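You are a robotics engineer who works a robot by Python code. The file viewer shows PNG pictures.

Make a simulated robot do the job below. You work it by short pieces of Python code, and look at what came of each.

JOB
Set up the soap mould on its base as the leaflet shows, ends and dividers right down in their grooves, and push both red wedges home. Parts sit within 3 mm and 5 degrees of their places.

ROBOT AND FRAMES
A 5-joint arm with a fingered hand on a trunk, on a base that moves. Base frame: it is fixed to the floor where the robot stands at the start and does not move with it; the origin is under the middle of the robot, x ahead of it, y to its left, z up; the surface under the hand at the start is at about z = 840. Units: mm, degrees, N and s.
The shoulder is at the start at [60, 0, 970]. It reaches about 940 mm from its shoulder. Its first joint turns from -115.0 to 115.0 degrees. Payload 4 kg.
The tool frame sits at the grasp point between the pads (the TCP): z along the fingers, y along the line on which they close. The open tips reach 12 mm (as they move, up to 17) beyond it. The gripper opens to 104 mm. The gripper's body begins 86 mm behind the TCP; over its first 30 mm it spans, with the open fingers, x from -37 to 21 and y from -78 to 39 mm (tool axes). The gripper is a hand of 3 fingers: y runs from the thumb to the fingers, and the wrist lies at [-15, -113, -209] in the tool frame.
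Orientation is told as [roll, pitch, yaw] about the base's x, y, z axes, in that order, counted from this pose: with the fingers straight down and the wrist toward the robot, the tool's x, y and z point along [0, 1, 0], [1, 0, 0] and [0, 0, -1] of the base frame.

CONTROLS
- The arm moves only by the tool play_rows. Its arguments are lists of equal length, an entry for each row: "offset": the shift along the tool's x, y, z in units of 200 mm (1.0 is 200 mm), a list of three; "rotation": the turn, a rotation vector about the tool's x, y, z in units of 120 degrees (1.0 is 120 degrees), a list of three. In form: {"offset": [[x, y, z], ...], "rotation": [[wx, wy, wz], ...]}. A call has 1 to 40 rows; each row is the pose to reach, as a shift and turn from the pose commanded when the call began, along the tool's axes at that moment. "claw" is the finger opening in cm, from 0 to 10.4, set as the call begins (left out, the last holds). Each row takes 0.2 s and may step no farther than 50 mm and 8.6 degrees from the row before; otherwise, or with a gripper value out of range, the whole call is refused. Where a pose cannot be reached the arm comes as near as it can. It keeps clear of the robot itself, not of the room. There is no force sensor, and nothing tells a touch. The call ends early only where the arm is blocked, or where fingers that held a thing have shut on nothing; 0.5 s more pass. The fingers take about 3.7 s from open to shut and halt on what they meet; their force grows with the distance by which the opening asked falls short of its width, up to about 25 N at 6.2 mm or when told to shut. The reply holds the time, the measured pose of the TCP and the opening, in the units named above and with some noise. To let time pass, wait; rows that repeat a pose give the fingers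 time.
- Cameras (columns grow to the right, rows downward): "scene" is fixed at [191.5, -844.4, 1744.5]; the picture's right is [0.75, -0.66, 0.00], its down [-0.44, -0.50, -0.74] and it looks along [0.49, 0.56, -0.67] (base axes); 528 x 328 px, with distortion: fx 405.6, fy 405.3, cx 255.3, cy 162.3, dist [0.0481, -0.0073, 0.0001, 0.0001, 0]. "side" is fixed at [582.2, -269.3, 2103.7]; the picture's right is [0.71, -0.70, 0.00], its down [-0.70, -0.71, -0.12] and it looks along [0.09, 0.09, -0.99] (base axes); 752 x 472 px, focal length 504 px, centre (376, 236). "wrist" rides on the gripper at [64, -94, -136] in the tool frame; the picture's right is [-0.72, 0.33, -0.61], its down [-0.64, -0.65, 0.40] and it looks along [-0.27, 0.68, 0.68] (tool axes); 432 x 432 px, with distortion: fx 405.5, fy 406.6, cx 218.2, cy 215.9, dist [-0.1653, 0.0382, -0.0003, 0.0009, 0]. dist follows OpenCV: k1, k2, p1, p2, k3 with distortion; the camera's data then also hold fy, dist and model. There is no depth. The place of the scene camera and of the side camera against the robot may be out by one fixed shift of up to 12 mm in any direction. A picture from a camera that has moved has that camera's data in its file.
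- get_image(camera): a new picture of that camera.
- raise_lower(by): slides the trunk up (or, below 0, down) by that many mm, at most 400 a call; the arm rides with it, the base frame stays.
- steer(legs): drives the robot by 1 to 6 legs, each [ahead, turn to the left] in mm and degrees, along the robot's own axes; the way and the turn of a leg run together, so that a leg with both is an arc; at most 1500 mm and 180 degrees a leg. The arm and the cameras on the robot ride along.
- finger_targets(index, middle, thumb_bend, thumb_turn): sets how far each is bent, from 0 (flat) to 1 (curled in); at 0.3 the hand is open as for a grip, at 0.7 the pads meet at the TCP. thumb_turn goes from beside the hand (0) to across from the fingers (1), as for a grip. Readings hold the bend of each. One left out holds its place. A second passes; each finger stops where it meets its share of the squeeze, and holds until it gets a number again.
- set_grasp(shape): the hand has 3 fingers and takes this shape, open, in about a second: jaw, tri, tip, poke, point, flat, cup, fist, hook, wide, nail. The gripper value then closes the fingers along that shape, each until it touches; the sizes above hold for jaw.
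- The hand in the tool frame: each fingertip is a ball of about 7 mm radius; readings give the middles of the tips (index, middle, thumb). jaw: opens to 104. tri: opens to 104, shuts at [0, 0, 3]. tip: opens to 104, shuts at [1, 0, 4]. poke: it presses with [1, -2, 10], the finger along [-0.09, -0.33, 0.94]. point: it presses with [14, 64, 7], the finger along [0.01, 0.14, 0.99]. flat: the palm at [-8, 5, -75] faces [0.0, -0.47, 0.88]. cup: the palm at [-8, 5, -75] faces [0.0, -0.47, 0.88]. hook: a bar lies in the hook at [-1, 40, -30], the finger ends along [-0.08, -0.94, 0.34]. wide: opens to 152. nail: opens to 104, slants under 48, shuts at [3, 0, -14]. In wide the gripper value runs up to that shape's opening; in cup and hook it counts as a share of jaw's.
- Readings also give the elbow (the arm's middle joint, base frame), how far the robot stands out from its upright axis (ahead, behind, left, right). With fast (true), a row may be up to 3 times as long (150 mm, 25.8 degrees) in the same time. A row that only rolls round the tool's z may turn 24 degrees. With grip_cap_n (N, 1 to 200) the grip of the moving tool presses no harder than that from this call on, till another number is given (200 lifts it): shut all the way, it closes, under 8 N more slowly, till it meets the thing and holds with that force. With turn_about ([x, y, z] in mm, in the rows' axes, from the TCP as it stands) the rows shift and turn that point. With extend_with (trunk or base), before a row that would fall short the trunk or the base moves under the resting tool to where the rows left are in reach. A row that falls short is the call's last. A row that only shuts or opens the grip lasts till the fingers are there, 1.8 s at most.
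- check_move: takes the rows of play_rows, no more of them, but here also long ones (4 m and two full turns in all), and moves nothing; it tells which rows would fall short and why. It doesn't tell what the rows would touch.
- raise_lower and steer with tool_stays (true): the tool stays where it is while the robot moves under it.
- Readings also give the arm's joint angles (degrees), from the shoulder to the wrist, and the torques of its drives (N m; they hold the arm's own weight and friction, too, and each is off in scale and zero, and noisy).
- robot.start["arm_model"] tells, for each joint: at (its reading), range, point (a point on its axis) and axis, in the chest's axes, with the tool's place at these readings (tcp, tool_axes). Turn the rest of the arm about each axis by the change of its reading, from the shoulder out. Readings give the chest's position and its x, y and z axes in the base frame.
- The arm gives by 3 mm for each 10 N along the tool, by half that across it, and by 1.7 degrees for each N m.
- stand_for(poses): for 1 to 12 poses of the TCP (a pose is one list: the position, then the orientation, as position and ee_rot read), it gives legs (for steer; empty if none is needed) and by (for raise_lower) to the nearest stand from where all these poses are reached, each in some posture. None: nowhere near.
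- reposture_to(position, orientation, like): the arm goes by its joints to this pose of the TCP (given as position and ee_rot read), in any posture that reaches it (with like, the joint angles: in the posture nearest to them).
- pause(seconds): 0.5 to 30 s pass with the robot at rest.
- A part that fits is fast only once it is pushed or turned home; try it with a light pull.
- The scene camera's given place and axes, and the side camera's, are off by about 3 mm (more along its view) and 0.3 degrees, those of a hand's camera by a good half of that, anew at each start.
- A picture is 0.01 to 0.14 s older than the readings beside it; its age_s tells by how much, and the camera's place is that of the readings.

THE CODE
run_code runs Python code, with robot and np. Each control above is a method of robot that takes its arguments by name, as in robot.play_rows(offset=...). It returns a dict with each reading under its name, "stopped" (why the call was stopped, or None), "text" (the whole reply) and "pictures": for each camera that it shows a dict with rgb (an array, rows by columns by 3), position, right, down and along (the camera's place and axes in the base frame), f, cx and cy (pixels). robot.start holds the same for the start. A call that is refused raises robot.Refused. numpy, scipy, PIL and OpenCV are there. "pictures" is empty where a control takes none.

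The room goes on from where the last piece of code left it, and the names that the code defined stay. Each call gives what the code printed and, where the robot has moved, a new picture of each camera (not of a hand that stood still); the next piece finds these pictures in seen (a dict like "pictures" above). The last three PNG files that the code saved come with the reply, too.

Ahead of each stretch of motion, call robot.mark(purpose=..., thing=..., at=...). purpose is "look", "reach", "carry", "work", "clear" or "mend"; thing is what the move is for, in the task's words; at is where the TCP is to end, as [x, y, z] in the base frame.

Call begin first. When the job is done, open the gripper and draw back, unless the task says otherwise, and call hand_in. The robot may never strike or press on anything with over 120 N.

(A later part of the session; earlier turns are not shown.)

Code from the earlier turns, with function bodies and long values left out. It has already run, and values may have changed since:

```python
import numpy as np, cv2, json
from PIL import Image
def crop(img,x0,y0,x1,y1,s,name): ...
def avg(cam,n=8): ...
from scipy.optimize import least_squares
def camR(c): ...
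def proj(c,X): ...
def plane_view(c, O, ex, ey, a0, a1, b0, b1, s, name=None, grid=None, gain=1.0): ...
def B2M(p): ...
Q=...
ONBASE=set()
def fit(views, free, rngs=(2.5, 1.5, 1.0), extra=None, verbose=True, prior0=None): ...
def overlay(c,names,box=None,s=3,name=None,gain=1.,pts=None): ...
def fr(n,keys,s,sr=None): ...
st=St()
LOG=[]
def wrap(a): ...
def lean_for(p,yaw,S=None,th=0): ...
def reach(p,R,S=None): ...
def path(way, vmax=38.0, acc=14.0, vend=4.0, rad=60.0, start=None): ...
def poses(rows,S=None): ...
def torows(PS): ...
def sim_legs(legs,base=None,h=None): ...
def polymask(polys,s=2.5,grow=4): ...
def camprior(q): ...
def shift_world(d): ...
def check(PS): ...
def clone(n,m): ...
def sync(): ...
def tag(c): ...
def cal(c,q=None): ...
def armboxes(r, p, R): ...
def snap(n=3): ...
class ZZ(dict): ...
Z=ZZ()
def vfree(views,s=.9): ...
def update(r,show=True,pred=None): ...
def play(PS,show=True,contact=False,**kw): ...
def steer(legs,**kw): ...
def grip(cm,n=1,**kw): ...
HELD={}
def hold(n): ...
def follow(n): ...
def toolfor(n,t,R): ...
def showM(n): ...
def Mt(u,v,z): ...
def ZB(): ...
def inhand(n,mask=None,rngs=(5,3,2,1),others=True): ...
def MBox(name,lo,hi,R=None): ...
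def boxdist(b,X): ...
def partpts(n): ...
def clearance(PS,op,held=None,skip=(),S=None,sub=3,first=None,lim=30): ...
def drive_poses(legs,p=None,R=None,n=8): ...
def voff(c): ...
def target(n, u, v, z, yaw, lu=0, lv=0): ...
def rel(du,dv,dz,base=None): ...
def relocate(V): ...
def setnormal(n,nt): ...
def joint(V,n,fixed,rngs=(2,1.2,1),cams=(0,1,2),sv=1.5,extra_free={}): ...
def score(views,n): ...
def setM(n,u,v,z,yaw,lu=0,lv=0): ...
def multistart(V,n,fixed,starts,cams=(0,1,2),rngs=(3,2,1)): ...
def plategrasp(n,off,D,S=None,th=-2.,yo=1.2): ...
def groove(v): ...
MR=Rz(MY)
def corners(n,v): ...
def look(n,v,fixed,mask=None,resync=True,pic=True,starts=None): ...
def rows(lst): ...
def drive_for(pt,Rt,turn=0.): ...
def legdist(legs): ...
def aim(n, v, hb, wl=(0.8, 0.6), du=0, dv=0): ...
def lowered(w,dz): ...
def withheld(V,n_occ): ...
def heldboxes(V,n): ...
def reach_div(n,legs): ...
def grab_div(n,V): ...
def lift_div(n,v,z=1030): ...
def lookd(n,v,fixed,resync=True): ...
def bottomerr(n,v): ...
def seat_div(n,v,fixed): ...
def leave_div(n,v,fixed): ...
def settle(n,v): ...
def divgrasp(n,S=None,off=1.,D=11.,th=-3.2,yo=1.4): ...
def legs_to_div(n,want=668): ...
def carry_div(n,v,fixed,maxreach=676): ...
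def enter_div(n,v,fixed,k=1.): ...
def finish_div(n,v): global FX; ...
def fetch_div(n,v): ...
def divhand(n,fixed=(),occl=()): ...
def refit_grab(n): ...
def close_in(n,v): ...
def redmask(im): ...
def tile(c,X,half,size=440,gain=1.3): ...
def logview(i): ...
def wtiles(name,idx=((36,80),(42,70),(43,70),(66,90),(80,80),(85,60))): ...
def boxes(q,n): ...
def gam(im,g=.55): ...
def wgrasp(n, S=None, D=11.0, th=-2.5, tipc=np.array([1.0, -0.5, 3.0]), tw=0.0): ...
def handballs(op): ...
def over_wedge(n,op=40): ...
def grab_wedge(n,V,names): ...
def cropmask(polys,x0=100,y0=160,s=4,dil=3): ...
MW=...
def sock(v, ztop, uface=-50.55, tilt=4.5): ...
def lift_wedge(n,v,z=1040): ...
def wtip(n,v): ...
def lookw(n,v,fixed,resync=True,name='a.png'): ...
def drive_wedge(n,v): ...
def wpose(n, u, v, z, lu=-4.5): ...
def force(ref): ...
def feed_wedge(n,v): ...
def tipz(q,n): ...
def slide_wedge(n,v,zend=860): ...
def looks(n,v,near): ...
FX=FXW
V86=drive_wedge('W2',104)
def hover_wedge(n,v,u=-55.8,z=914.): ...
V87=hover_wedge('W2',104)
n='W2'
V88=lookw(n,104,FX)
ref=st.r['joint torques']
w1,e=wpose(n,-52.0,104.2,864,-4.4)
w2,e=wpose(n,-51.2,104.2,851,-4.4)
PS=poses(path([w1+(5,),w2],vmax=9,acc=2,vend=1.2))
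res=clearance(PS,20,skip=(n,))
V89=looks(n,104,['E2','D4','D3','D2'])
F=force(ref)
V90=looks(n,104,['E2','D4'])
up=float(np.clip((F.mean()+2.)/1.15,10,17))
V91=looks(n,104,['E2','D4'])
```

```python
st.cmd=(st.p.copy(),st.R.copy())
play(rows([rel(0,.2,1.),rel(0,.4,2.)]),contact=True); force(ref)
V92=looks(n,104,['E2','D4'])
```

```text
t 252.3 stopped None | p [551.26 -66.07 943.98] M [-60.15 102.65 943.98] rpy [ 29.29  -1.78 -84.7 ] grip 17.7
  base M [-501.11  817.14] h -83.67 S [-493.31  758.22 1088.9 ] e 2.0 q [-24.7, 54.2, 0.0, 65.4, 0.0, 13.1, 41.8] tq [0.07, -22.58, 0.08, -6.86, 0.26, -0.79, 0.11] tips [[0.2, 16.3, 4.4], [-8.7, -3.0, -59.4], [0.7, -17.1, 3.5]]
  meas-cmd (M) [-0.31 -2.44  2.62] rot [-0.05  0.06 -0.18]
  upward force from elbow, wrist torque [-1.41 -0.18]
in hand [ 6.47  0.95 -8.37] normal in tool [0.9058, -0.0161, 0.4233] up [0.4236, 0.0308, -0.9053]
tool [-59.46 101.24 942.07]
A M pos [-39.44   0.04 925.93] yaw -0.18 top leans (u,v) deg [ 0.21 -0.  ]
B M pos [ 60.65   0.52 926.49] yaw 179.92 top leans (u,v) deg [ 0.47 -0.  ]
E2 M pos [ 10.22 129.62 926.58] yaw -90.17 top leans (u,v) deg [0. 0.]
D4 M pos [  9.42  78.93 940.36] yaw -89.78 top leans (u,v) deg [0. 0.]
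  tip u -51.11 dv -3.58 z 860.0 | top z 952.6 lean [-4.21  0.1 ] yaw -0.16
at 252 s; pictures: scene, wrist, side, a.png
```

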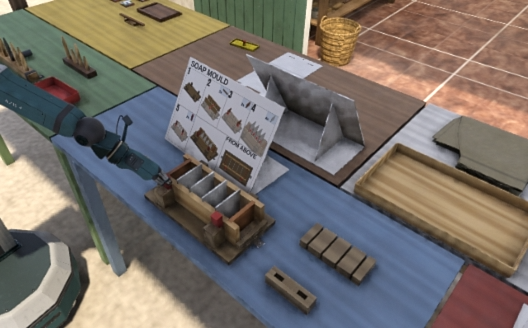

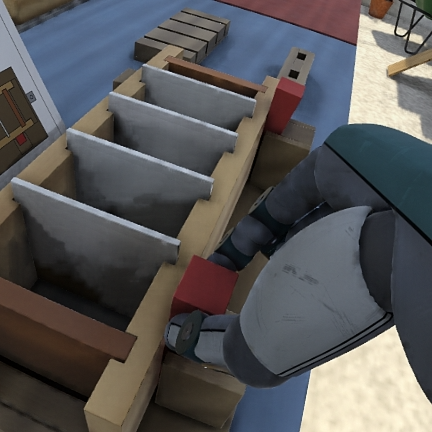

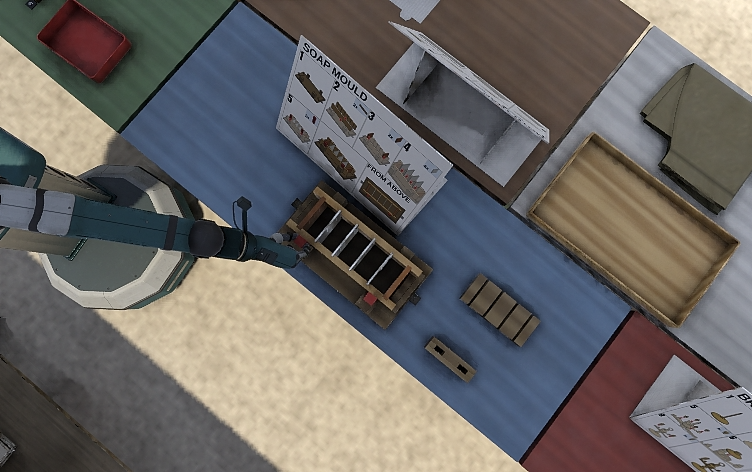

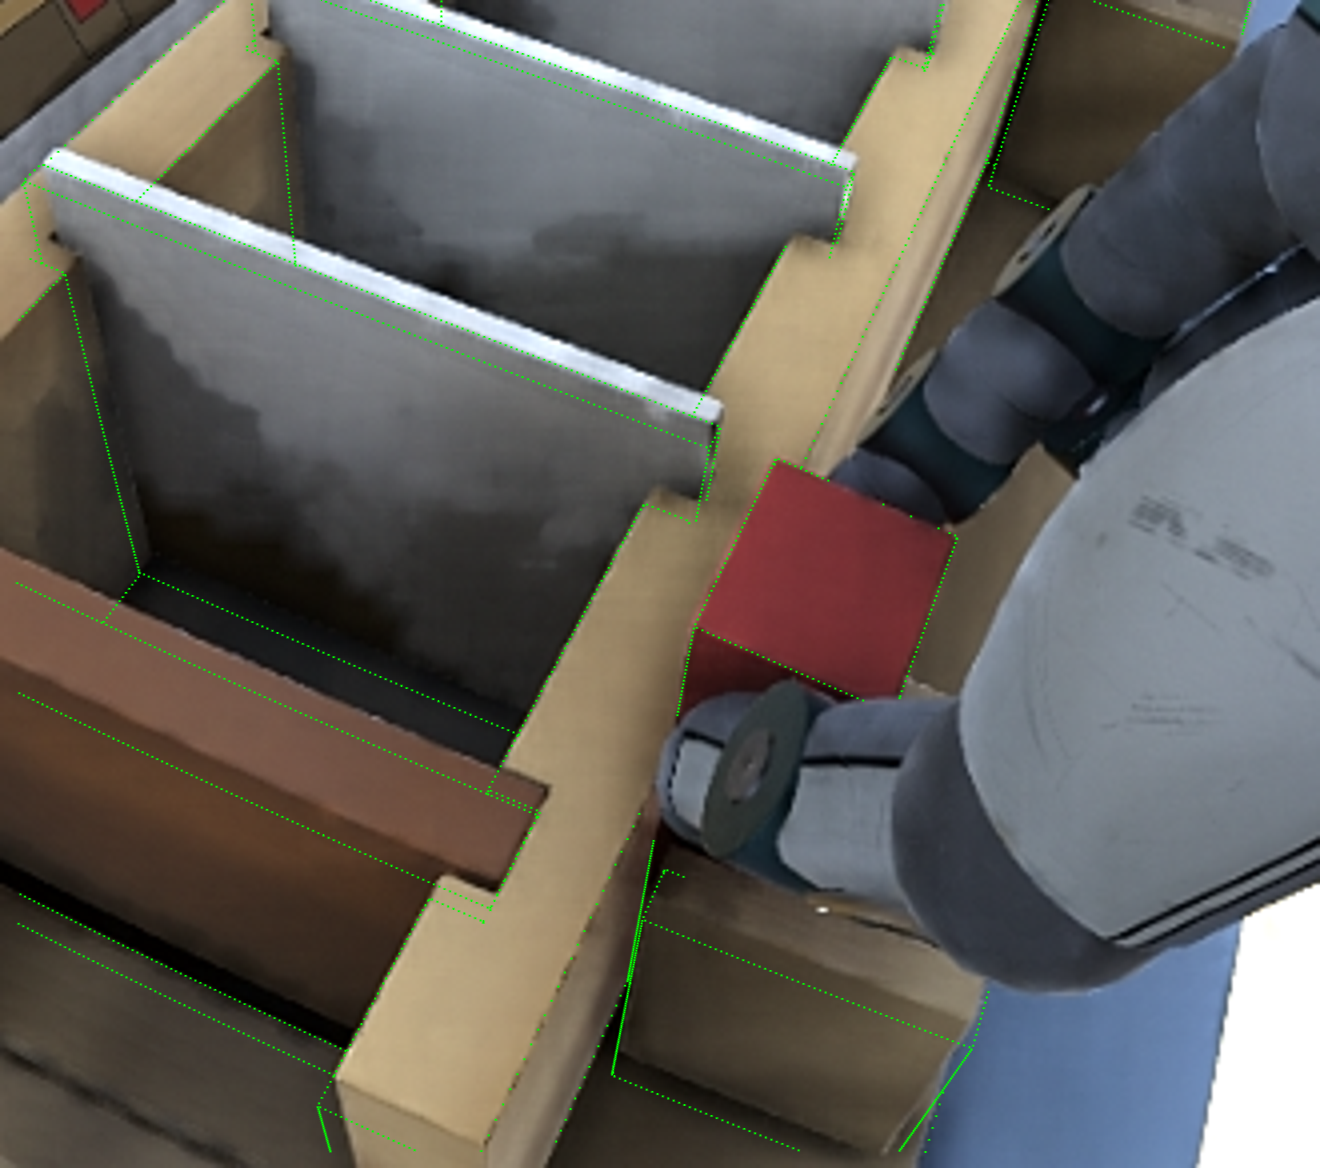

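```python
setM('A',-39.62,.26,925.93,-.1); setM('B',60.42,.22,926.49,179.93); setM('E2',10.2,130.05,926.58,-90.2); setM('D4',9.6,78.75,940.36,-89.8)
def localize(V,occl=()):
    w=V[2]; best=[]; names=[m for m in FX if m[0]!='W']
    for o in((0,0,0),(0,2,0),(0,2,-2),(0,3.5,-1),(0,-2,1),(0,1,-3.5)):
        for k,x in zip('xyz',o): Q[w['id']+'.'+k]=x
        w2=dict(w,occl=list(occl)); fit([(w2,names)],fr(w['id'],'xyz',3),(2,1.2,.8),prior0=Z,verbose=False); best.append((sum(score([(w2,names)],m)[0] for m in('A','M','D4','D1','E1','E2')),voff(w)))
    s,o=max(best,key=lambda b:b[0])
    for k,x in zip('xyz',o): Q[w['id']+'.'+k]=x
    return o
def looks(n,v):
    follow(n); V=snap(); w=V[2]; w['mask']=MW; best=[]; z0=Q[n+'.z']; p0={k:Q[k] for k in fr(n,'xyzrpw',1)}; w1=dict(w,occl=[b for m in FX if m!=n for b in boxes(Q,m)])
    for dz in(0,3,6,-3,10):
        Q.update(p0); Q[n+'.z']=z0+dz; fit([(w1,[n])],fr(n,'xyzrpw',3,.3),(3,2,1.2,.8),verbose=False); s=score([(w1,[n])],n); best.append((s[0],{k:Q[k] for k in p0}))
        if s[0]>.65*s[1]: break
    Q.update(max(best,key=lambda b:b[0])[1]); o=localize(V,boxes(Q,n))
    for k,x in zip('xyz',o): Q[n+'.'+k]+=x
    st.p=w['tool'][0]+o; hold(n); print('tool',B2M(st.p)); st.cmd=(st.p.copy(),st.R.copy()); st.var=.1
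    wtip(n,v); overlay(w,[n]+[m for m in FX if m!=n],(0,140,330,432),4,'a.png',1.3); return V
V92=looks(n,104); c=wtip(n,104); up=882-c[2]; dv=104.2-c[1]
robot.mark(purpose='work',thing='red wedge',at=rel(0,0,856.5-c[2])[0].tolist())
top=rel(-1.6,dv,up); PS1=poses(path([top],vmax=9,acc=4,vend=2))
PS2=poses(path([rel(-.4,dv,862-c[2])+(4,),rel(0,dv,856.5-14-c[2])],vmax=8,acc=2.5,vend=1.5,start=PS1[-1]))
clearance(PS1+PS2,20,skip=(n,))
play(PS1+PS2,contact=True); force(ref); V93=looks(n,104)
```

```text
in hand [ 6.5   0.92 -8.42] normal in tool [0.9058, -0.0161, 0.4234] up [0.4237, 0.0308, -0.9053]
tool [-59.63 104.59 941.84]
  tip u -51.28 dv -0.20 z 859.8 | top z 952.4 lean [-4.2   0.11] yaw -0.16
  tip u -51.28 dv -0.20 z 859.8 | top z 952.4 lean [-4.2   0.11] yaw -0.16
clearance {'hand-M': (2.3, 13), 'hand-A': (2.7, 13), 'hand-E2': (12.7, 13), 'hand-D4': (13.4, 1)} rows 13 max reach 622
t 255.1 stopped None | p [551.34 -65.64 937.63] M [-60.01 103.07 937.63] rpy [ 29.83  -2.3  -84.61] grip 18.2
  base M [-502.03  817.05] h -83.67 S [-495.81  757.18 1089.8 ] e -0.7 q [-24.7, 54.9, 0.0, 65.7, 0.0, 11.5, 41.9] tq [-0.07, -10.57, 0.13, 0.55, 0.28, 1.23, -0.23] tips [[0.6, 15.2, 4.0], [-8.7, -3.0, -59.4], [0.7, -17.1, 3.5]]
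  meas-cmd (M) [-0.38 -1.92 13.11] rot [-0.52 -0.53 -0.06]
  upward force from elbow, wrist torque [13.86 12.01]
in hand [ 7.13  1.18 -9.3 ] normal in tool [0.9055, -0.015, 0.4241] up [0.4243, 0.0307, -0.905]
tool [-59.98 105.36 936.66]
  tip u -50.82 dv -0.39 z 855.8 | top z 948.3 lean [-4.69  0.62] yaw -0.08
at 255 s; pictures: scene, wrist, side, a.png
```

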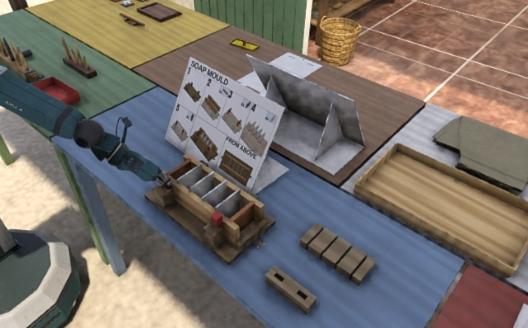

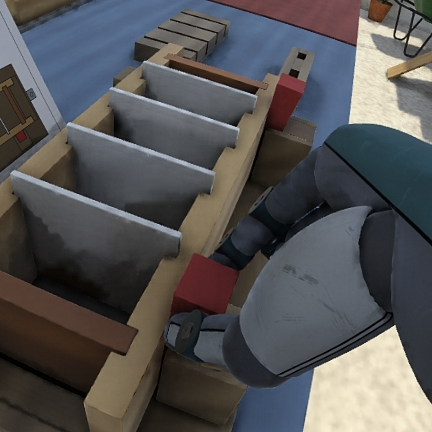

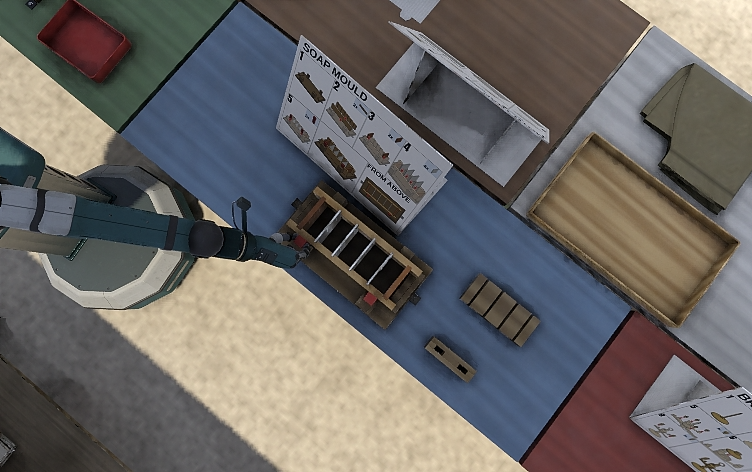

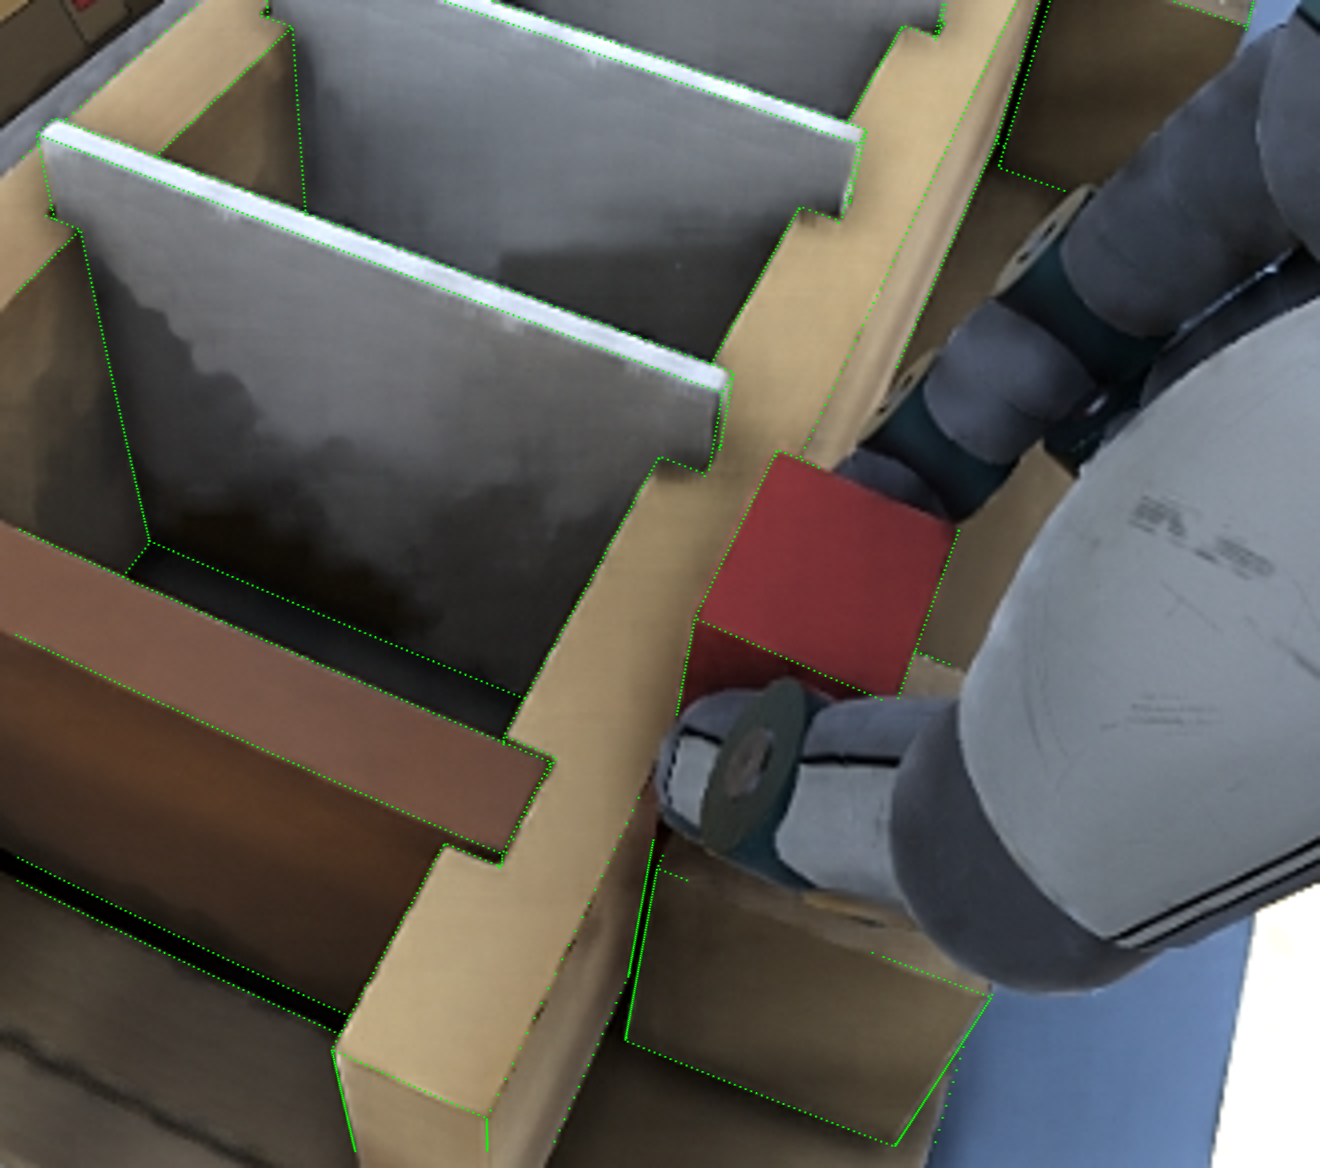

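```python
play(rows([rel(0,0,-z) for z in(2.5,6,9.5,13,16)]),contact=True); force(ref); V94=looks(n,104)
```

```text
t 256.4 stopped None | p [552.26 -64.69 925.72] M [-59.   103.92 925.72] rpy [ 29.79  -2.46 -84.5 ] grip 18.2
  base M [-502.17  817.16] h -83.67 S [-495.08  757.81 1089.7 ] e 0.8 q [-24.8, 56.0, 0.0, 66.0, 0.0, 9.9, 41.9] tq [-0.8, -5.22, 0.11, 3.61, 0.26, 2.31, -0.38] tips [[-0.4, 15.8, 3.6], [-8.7, -3.0, -59.4], [1.7, -16.4, 2.3]]
  meas-cmd (M) [ 0.98 -1.44  5.06] rot [-0.17  0.04  0.03]
  upward force from elbow, wrist torque [20.24 18.5 ]
in hand [ 12.83   2.33 -20.05] normal in tool [0.9065, -0.014, 0.4219] up [0.4222, 0.0311, -0.906]
tool [-59.48 105.62 924.14]
  tip u -50.58 dv -0.94 z 855.5 | top z 948.0 lean [-4.79  0.76] yaw -0.01
at 256 s; pictures: scene, wrist, side, a.png
```

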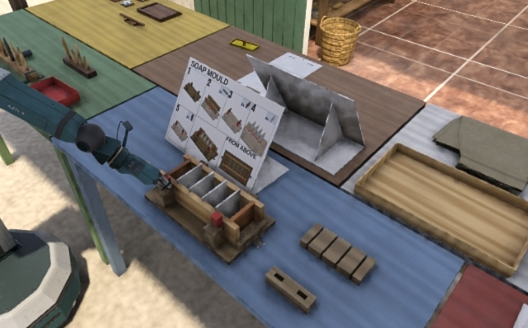

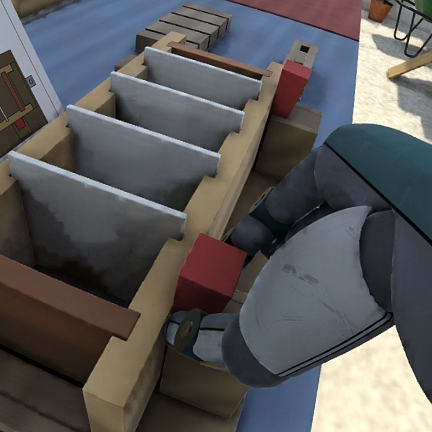

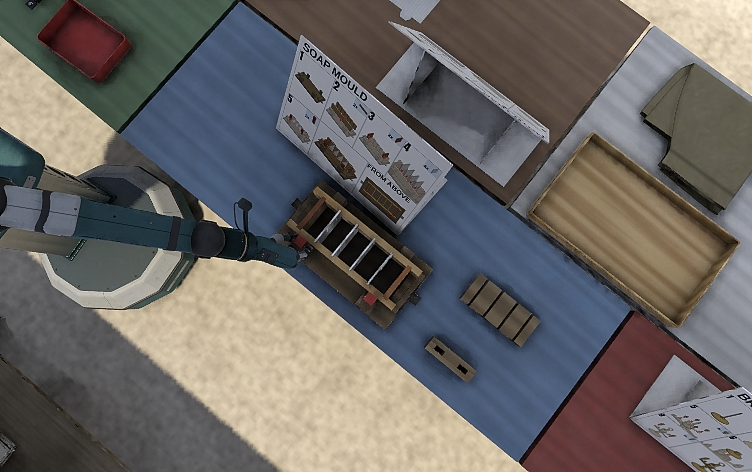

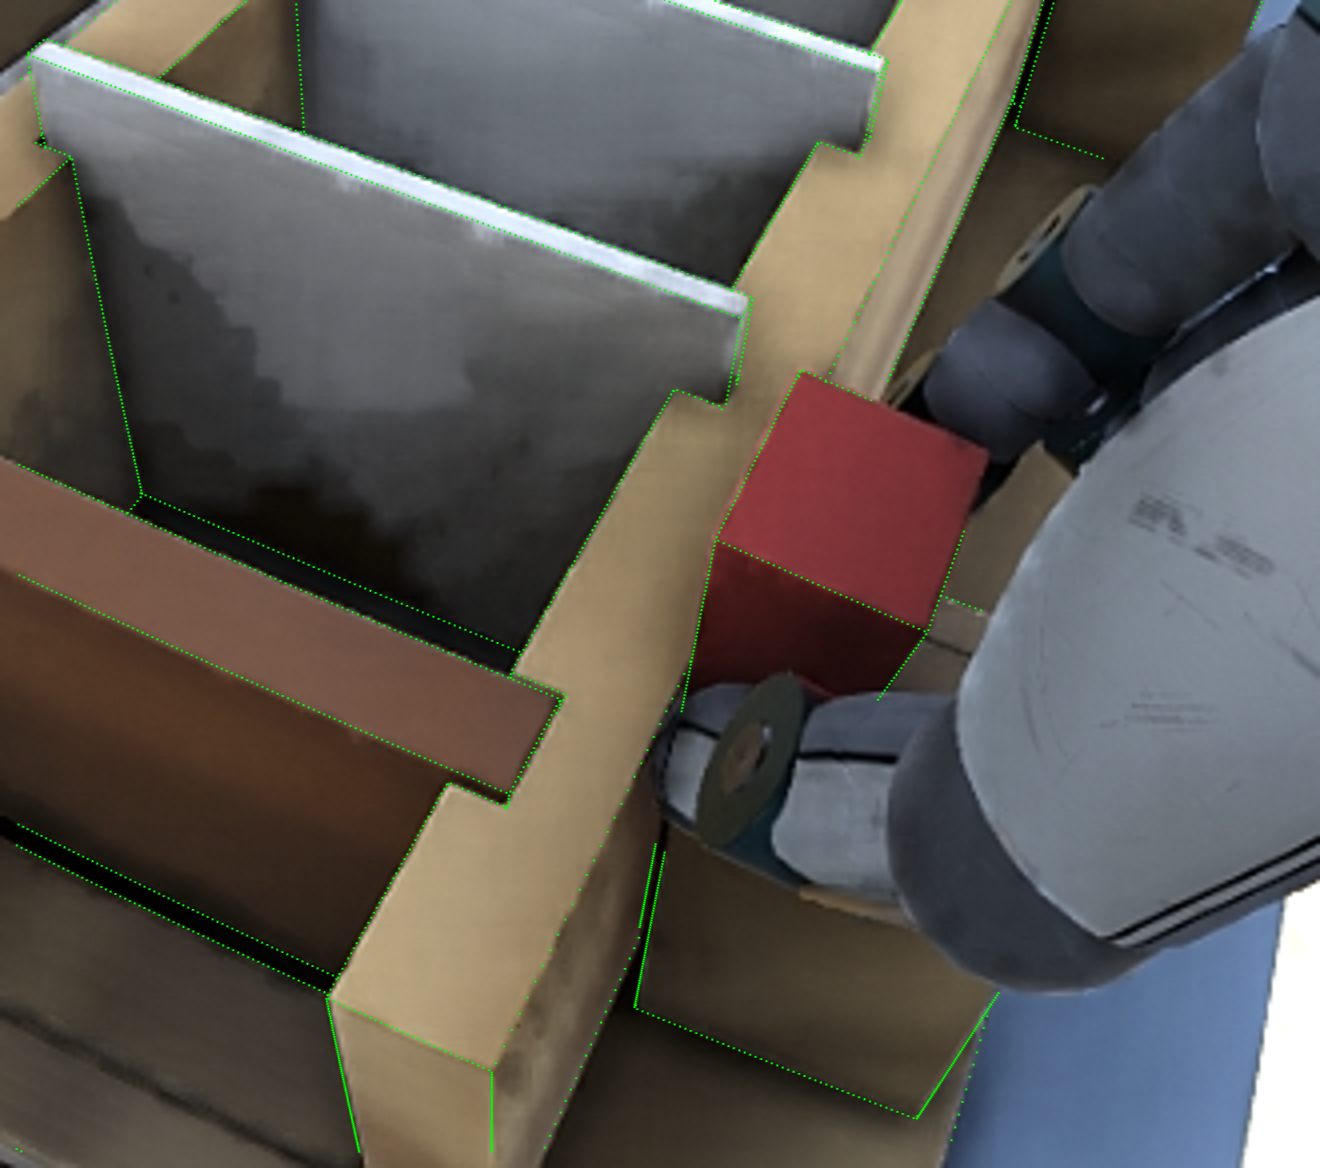

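```python
ref1=[.7,-21.8,.1,-6.5,.26,-.76,.08]
play(rows([rel(0,0,z) for z in(3,8,13,16.5,18.)]),contact=True); F=force(ref1); V95=looks(n,104)
```

```text
t 258.4 stopped None | p [551.59 -64.58 928.  ] M [-59.65 104.11 928.  ] rpy [ 29.32  -1.69 -84.57] grip 17.8
  base M [-502.34  816.48] h -83.66 S [-494.64  757.5  1089.7 ] e 1.8 q [-24.7, 55.4, 0.0, 65.8, 0.0, 11.5, 41.8] tq [2.57, -21.77, 0.04, -5.6, 0.27, -0.46, -0.05] tips [[-0.4, 15.8, 3.6], [-8.7, -3.0, -59.4], [2.5, -17.2, 1.8]]
  meas-cmd (M) [ -0.16  -1.51 -14.14] rot [ 0.79  0.46 -0.13]
  upward force from elbow, wrist torque [1.86 1.84]
in hand [ 12.     1.88 -19.58] normal in tool [0.9094, -0.0132, 0.4157] up [0.4159, 0.0325, -0.9088]
tool [-59.62 104.89 927.34]
  tip u -51.12 dv -0.18 z 857.8 | top z 950.3 lean [-4.72 -0.09] yaw -0.18
at 258 s; pictures: scene, wrist, side, a.png
```

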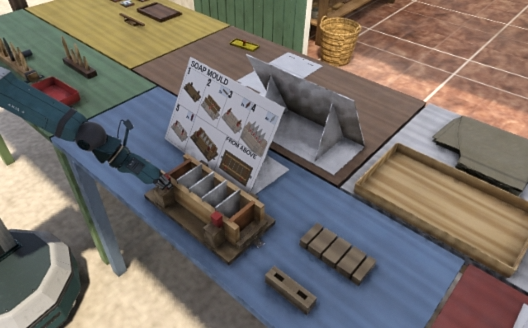

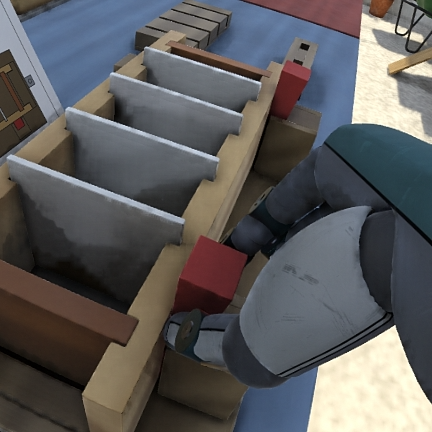

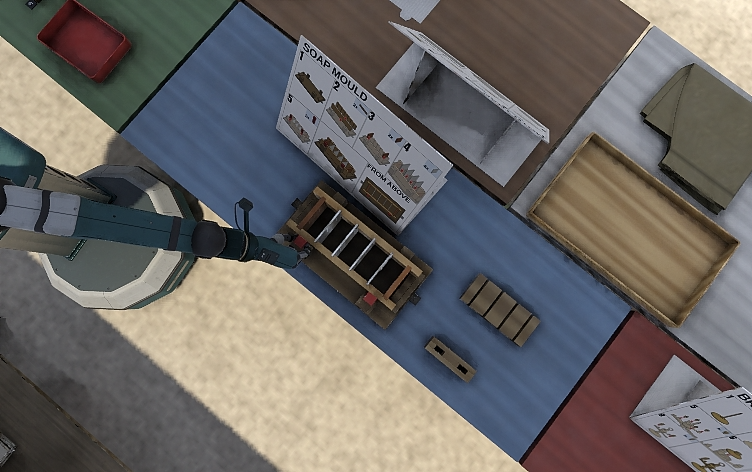

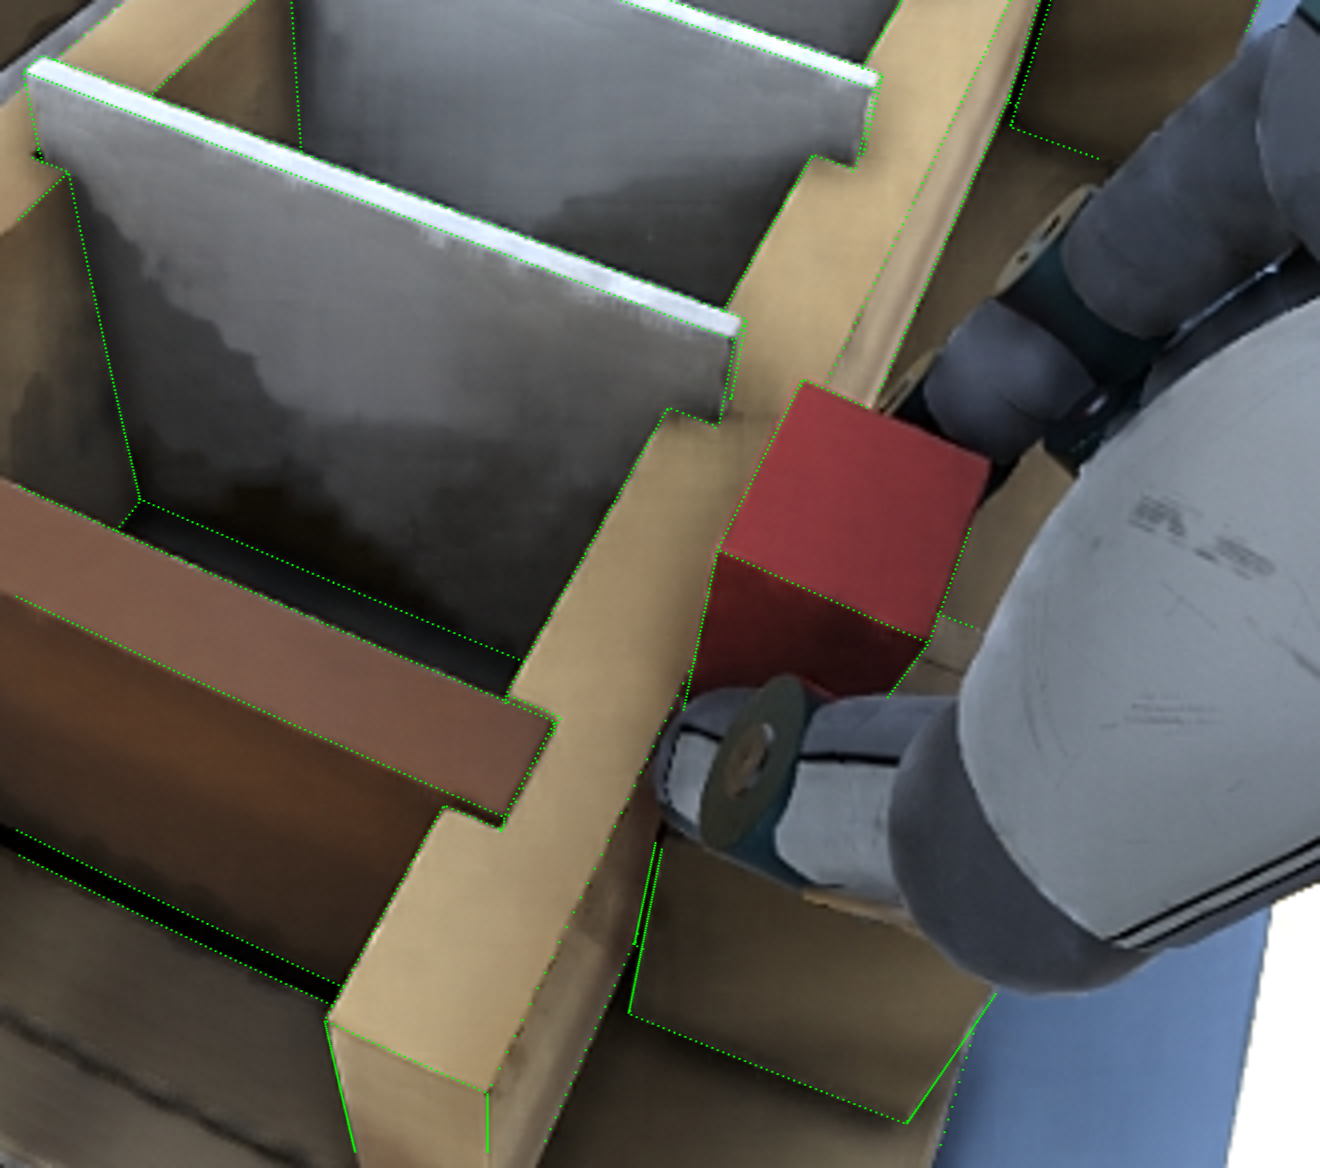

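```python
r=robot.get_image(camera='wrist'); print({k:v for k,v in r.items() if k!='pictures'})
for nm,V in(('V87',V87),('V89',V89),('V90',V90),('V91',V91),('V93',V93),('V94',V94),('V95',V95)):
    q0=dict(Q); w=dict(V[2],mask=MW); fit([(w,['A','M','E1','D1','W1'])],{'W1.z':2,'W1.x':.5},(1.2,.8),verbose=False); z1=Q['W1.z']
    fit([(w,['A','B','M','E1','D1','W1'])],{'E1.z':2},(1.,.8),verbose=False); print(nm,'W1 top',round(z1,2),'E1 top',round(Q['E1.z'],2)); Q.update(q0)
print(ONBASE)
# the leaflet, from the best stored view
T=[]
for V in(V86,V94): T.append(np.array(Image.fromarray(np.asarray(V[2]['rgb']).astype(np.uint8)).crop((0,40,110,330)).resize((440,1160),Image.BICUBIC)))
Image.fromarray(np.hstack(T)).save('a.png')
c=avg('side',10); crop(c['rgb'],270,30,460,240,7,'b.png'); c=avg('scene',10); crop(c['rgb'],160,50,290,200,9,'c.png')
```

```text
{'stopped': None, 'text': 'taken', 'taken': ''}
V87 W1 top 948.76 E1 top 927.61
V89 W1 top 948.5 E1 top 927.61
V90 W1 top 948.63 E1 top 927.61
V91 W1 top 948.61 E1 top 927.61
V93 W1 top 948.65 E1 top 927.61
V94 W1 top 948.72 E1 top 927.61
V95 W1 top 948.61 E1 top 927.61
{'B', 'D4', 'B4', 'D3', 'E1', 'At', 'E2', 'Bt', 'D2', 'A', 'D1'}
at 258 s; pictures: a.png, b.png, c.png
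```

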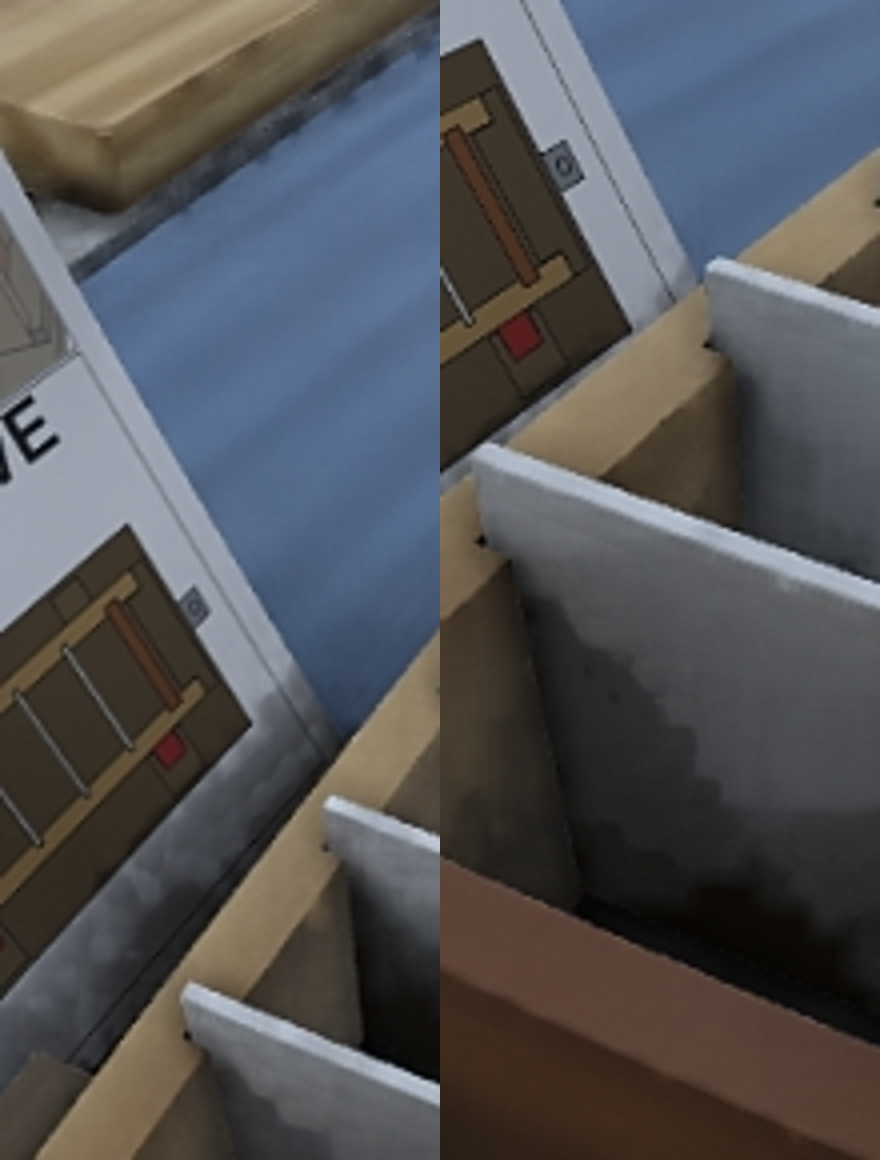

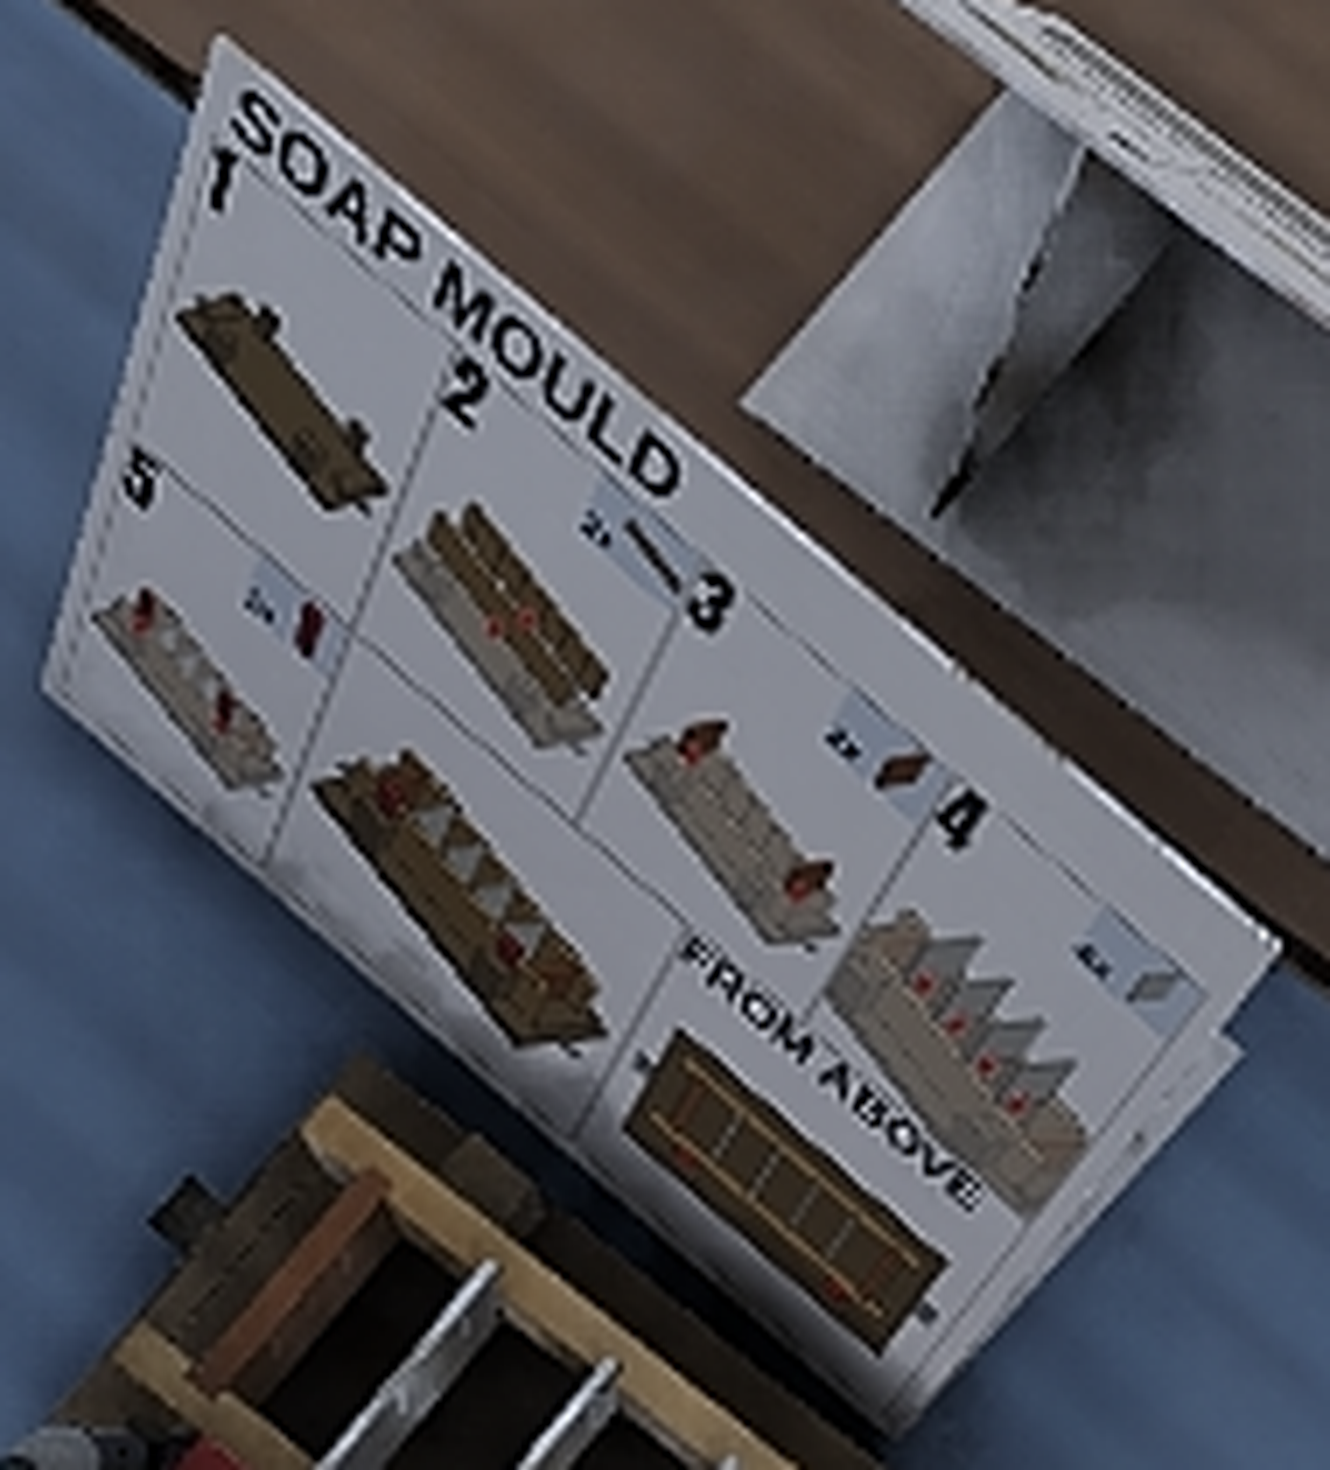

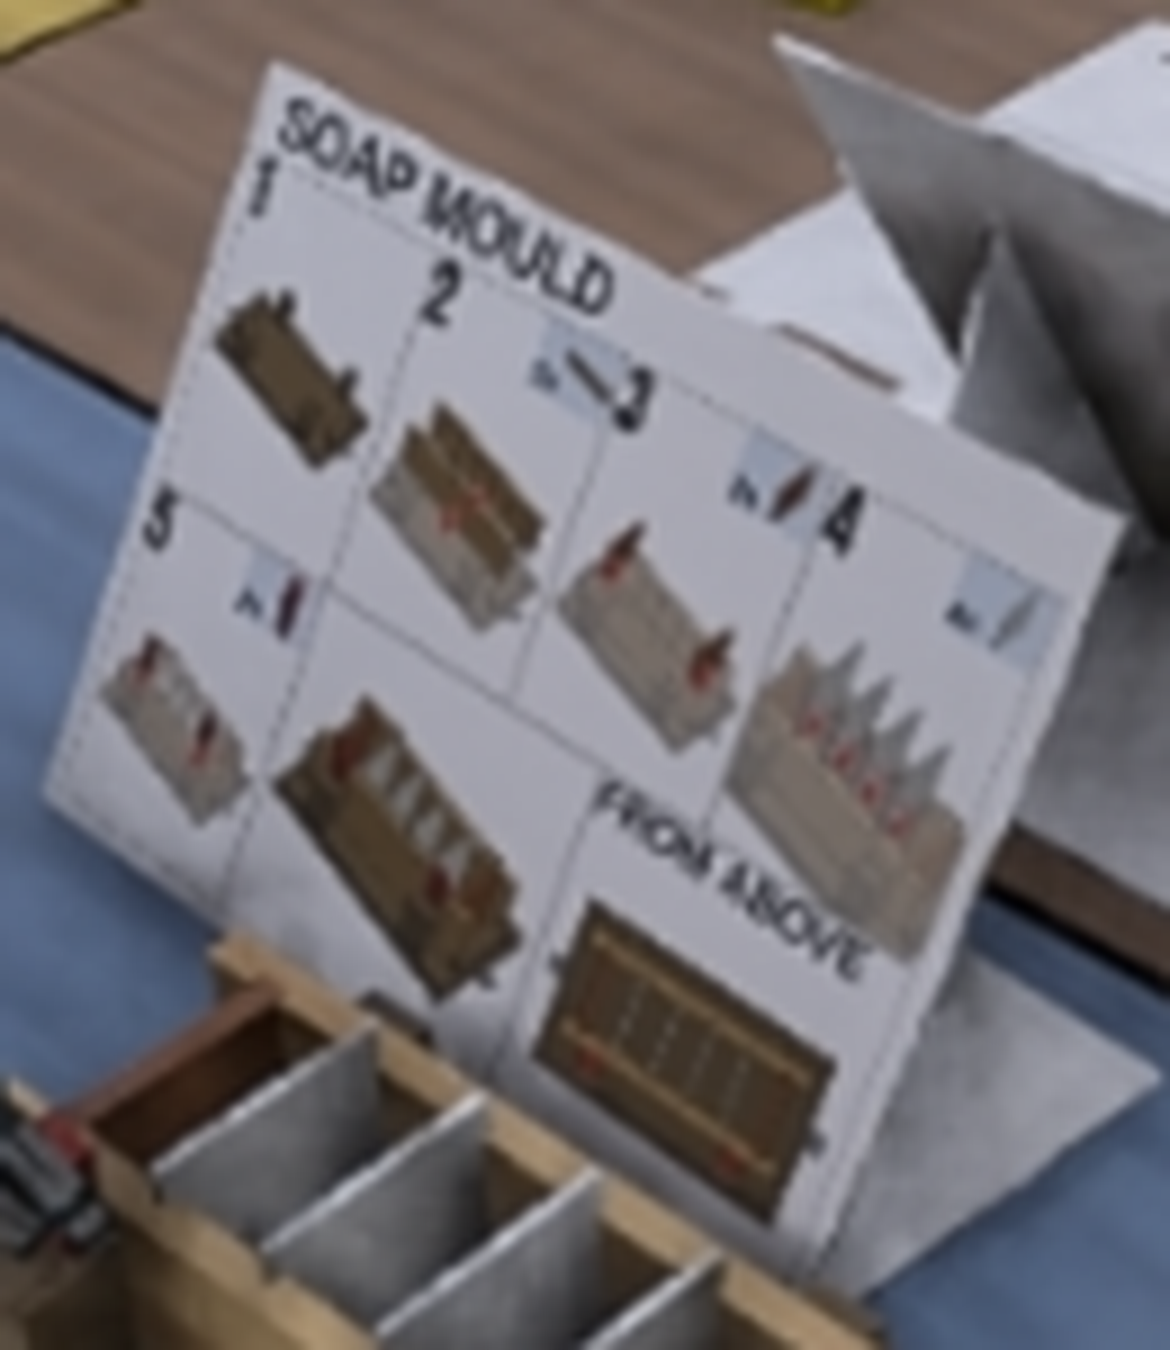

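```python
cs=cal(dict(avg('side',1),cam='side')); cc=cal(dict(avg('scene',1),cam='scene'))
def tri2(obs):
    return least_squares(lambda X:np.concatenate([proj(c,np.array([X]))[0]-uv for c,uv in obs]),Mt(130,170,900)).x
Xp=tri2([(cs,np.array([270+455/7,30+890/7])),(cc,np.array([160+398/9,50+845/9]))]); print(B2M(Xp))
T=[];
for i,(r,w) in enumerate(LOG):
    Y=(Xp-np.array(w['position']))@camR(w).T; uv=proj(w,np.array([Xp]))[0]
    if Y[2]>20 and np.hypot(Y[0],Y[1])<Y[2] and (uv>-20).all() and (uv<450).all(): print(i,r['time'],uv.round(0),Y[2].round(0),B2M(np.array(w['position'])).round(0)); T.append(cv2.putText(np.ascontiguousarray(w['rgb']).astype(np.uint8).copy(),str(i),(5,420),0,.8,(255,255,0),2))
T=T[:16]; T+=[np.zeros_like(T[0])]*(-len(T)%4)
Image.fromarray(np.vstack([np.hstack(T[k:k+4]) for k in range(0,len(T),4)])).save('a.png')
```

```text
[154.45 179.11 902.03]
15 28.8 [52. -4.] 264.0 [ -97.  112. 1102.]
16 32.8 [180. 177.] 325.0 [ -80.   64. 1101.]
20 43.6 [170. 381.] 373.0 [-190.   53. 1077.]
21 48.5 [178. 383.] 386.0 [-181.  363. 1077.]
31 74.2 [246. 261.] 343.0 [ -61.  245. 1164.]
32 77.9 [276. 197.] 413.0 [ -66.  415. 1166.]
55 128.9 [ 10. 339.] 296.0 [ -43.  284. 1172.]
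70 153.7 [  8. 356.] 294.0 [ -45.  276. 1177.]
at 258 s; pictures: a.png
```

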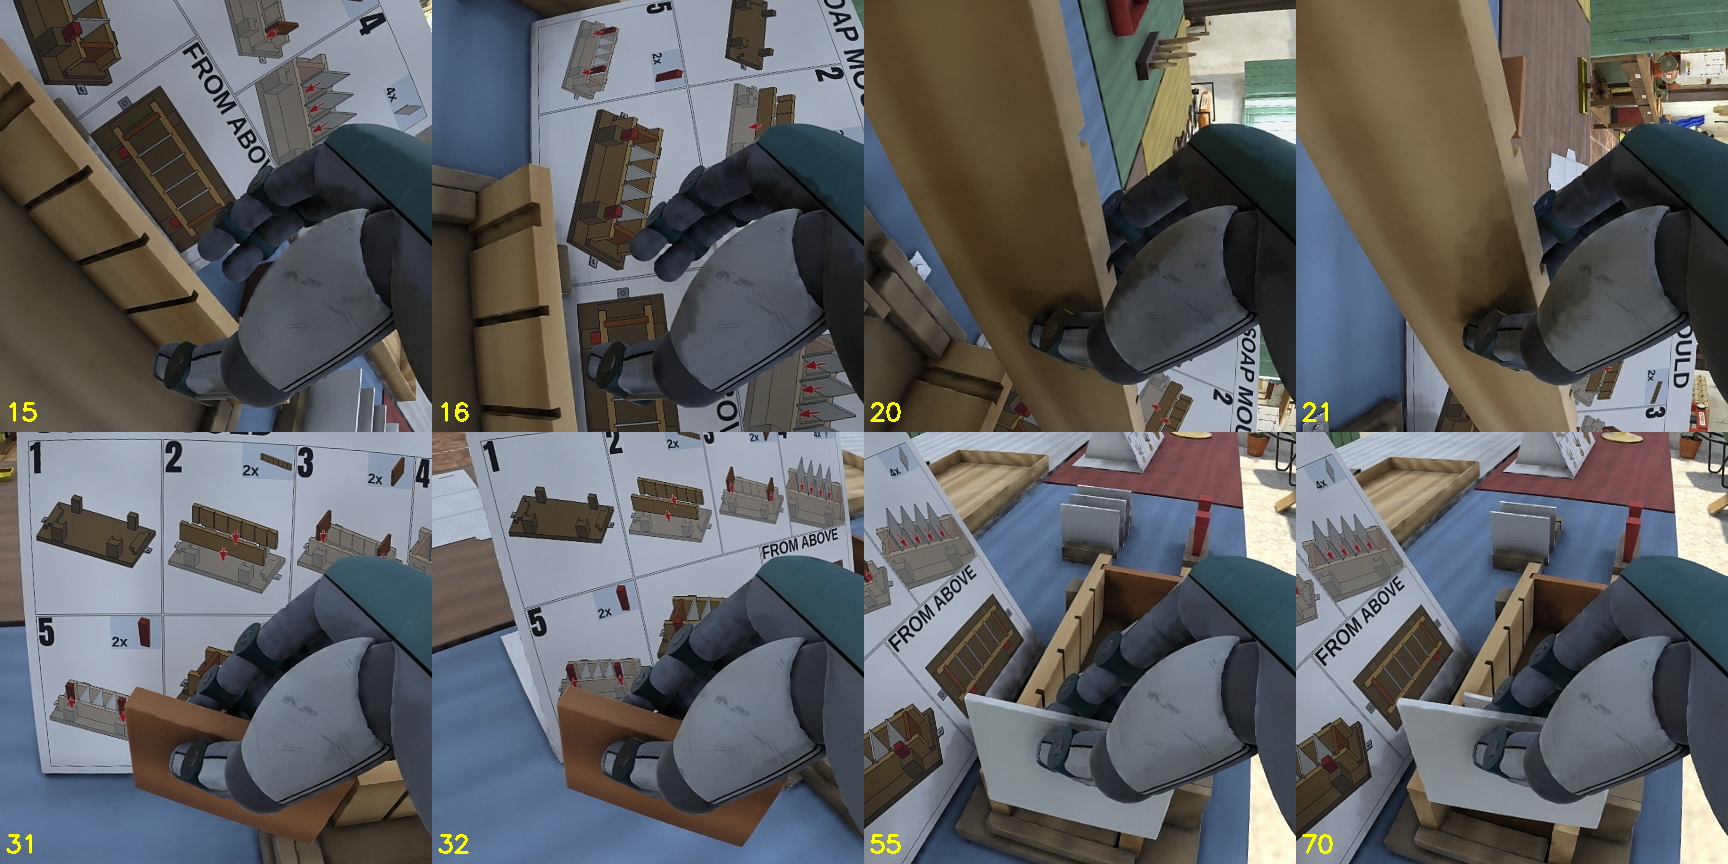

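```python
def rot_crop(img,cx,cy,ang,s,W,H,name,g=.7):
    Mx=cv2.getRotationMatrix2D((cx,cy),ang,s); Mx[:,2]+=[W/2-cx,H/2-cy]
    im=gam(cv2.warpAffine(np.asarray(img).astype(np.float32),Mx,(W,H),flags=cv2.INTER_LANCZOS4).clip(0,255),g); Image.fromarray(im).save(name); return im
L16=rot_crop(LOG[16][1]['rgb'],185,188,88,8,1500,1000,'a.png')
L15=rot_crop(LOG[15][1]['rgb'],70,40,52,10,1200,1100,'b.png')
```

```text
at 258 s; pictures: a.png, b.png
```

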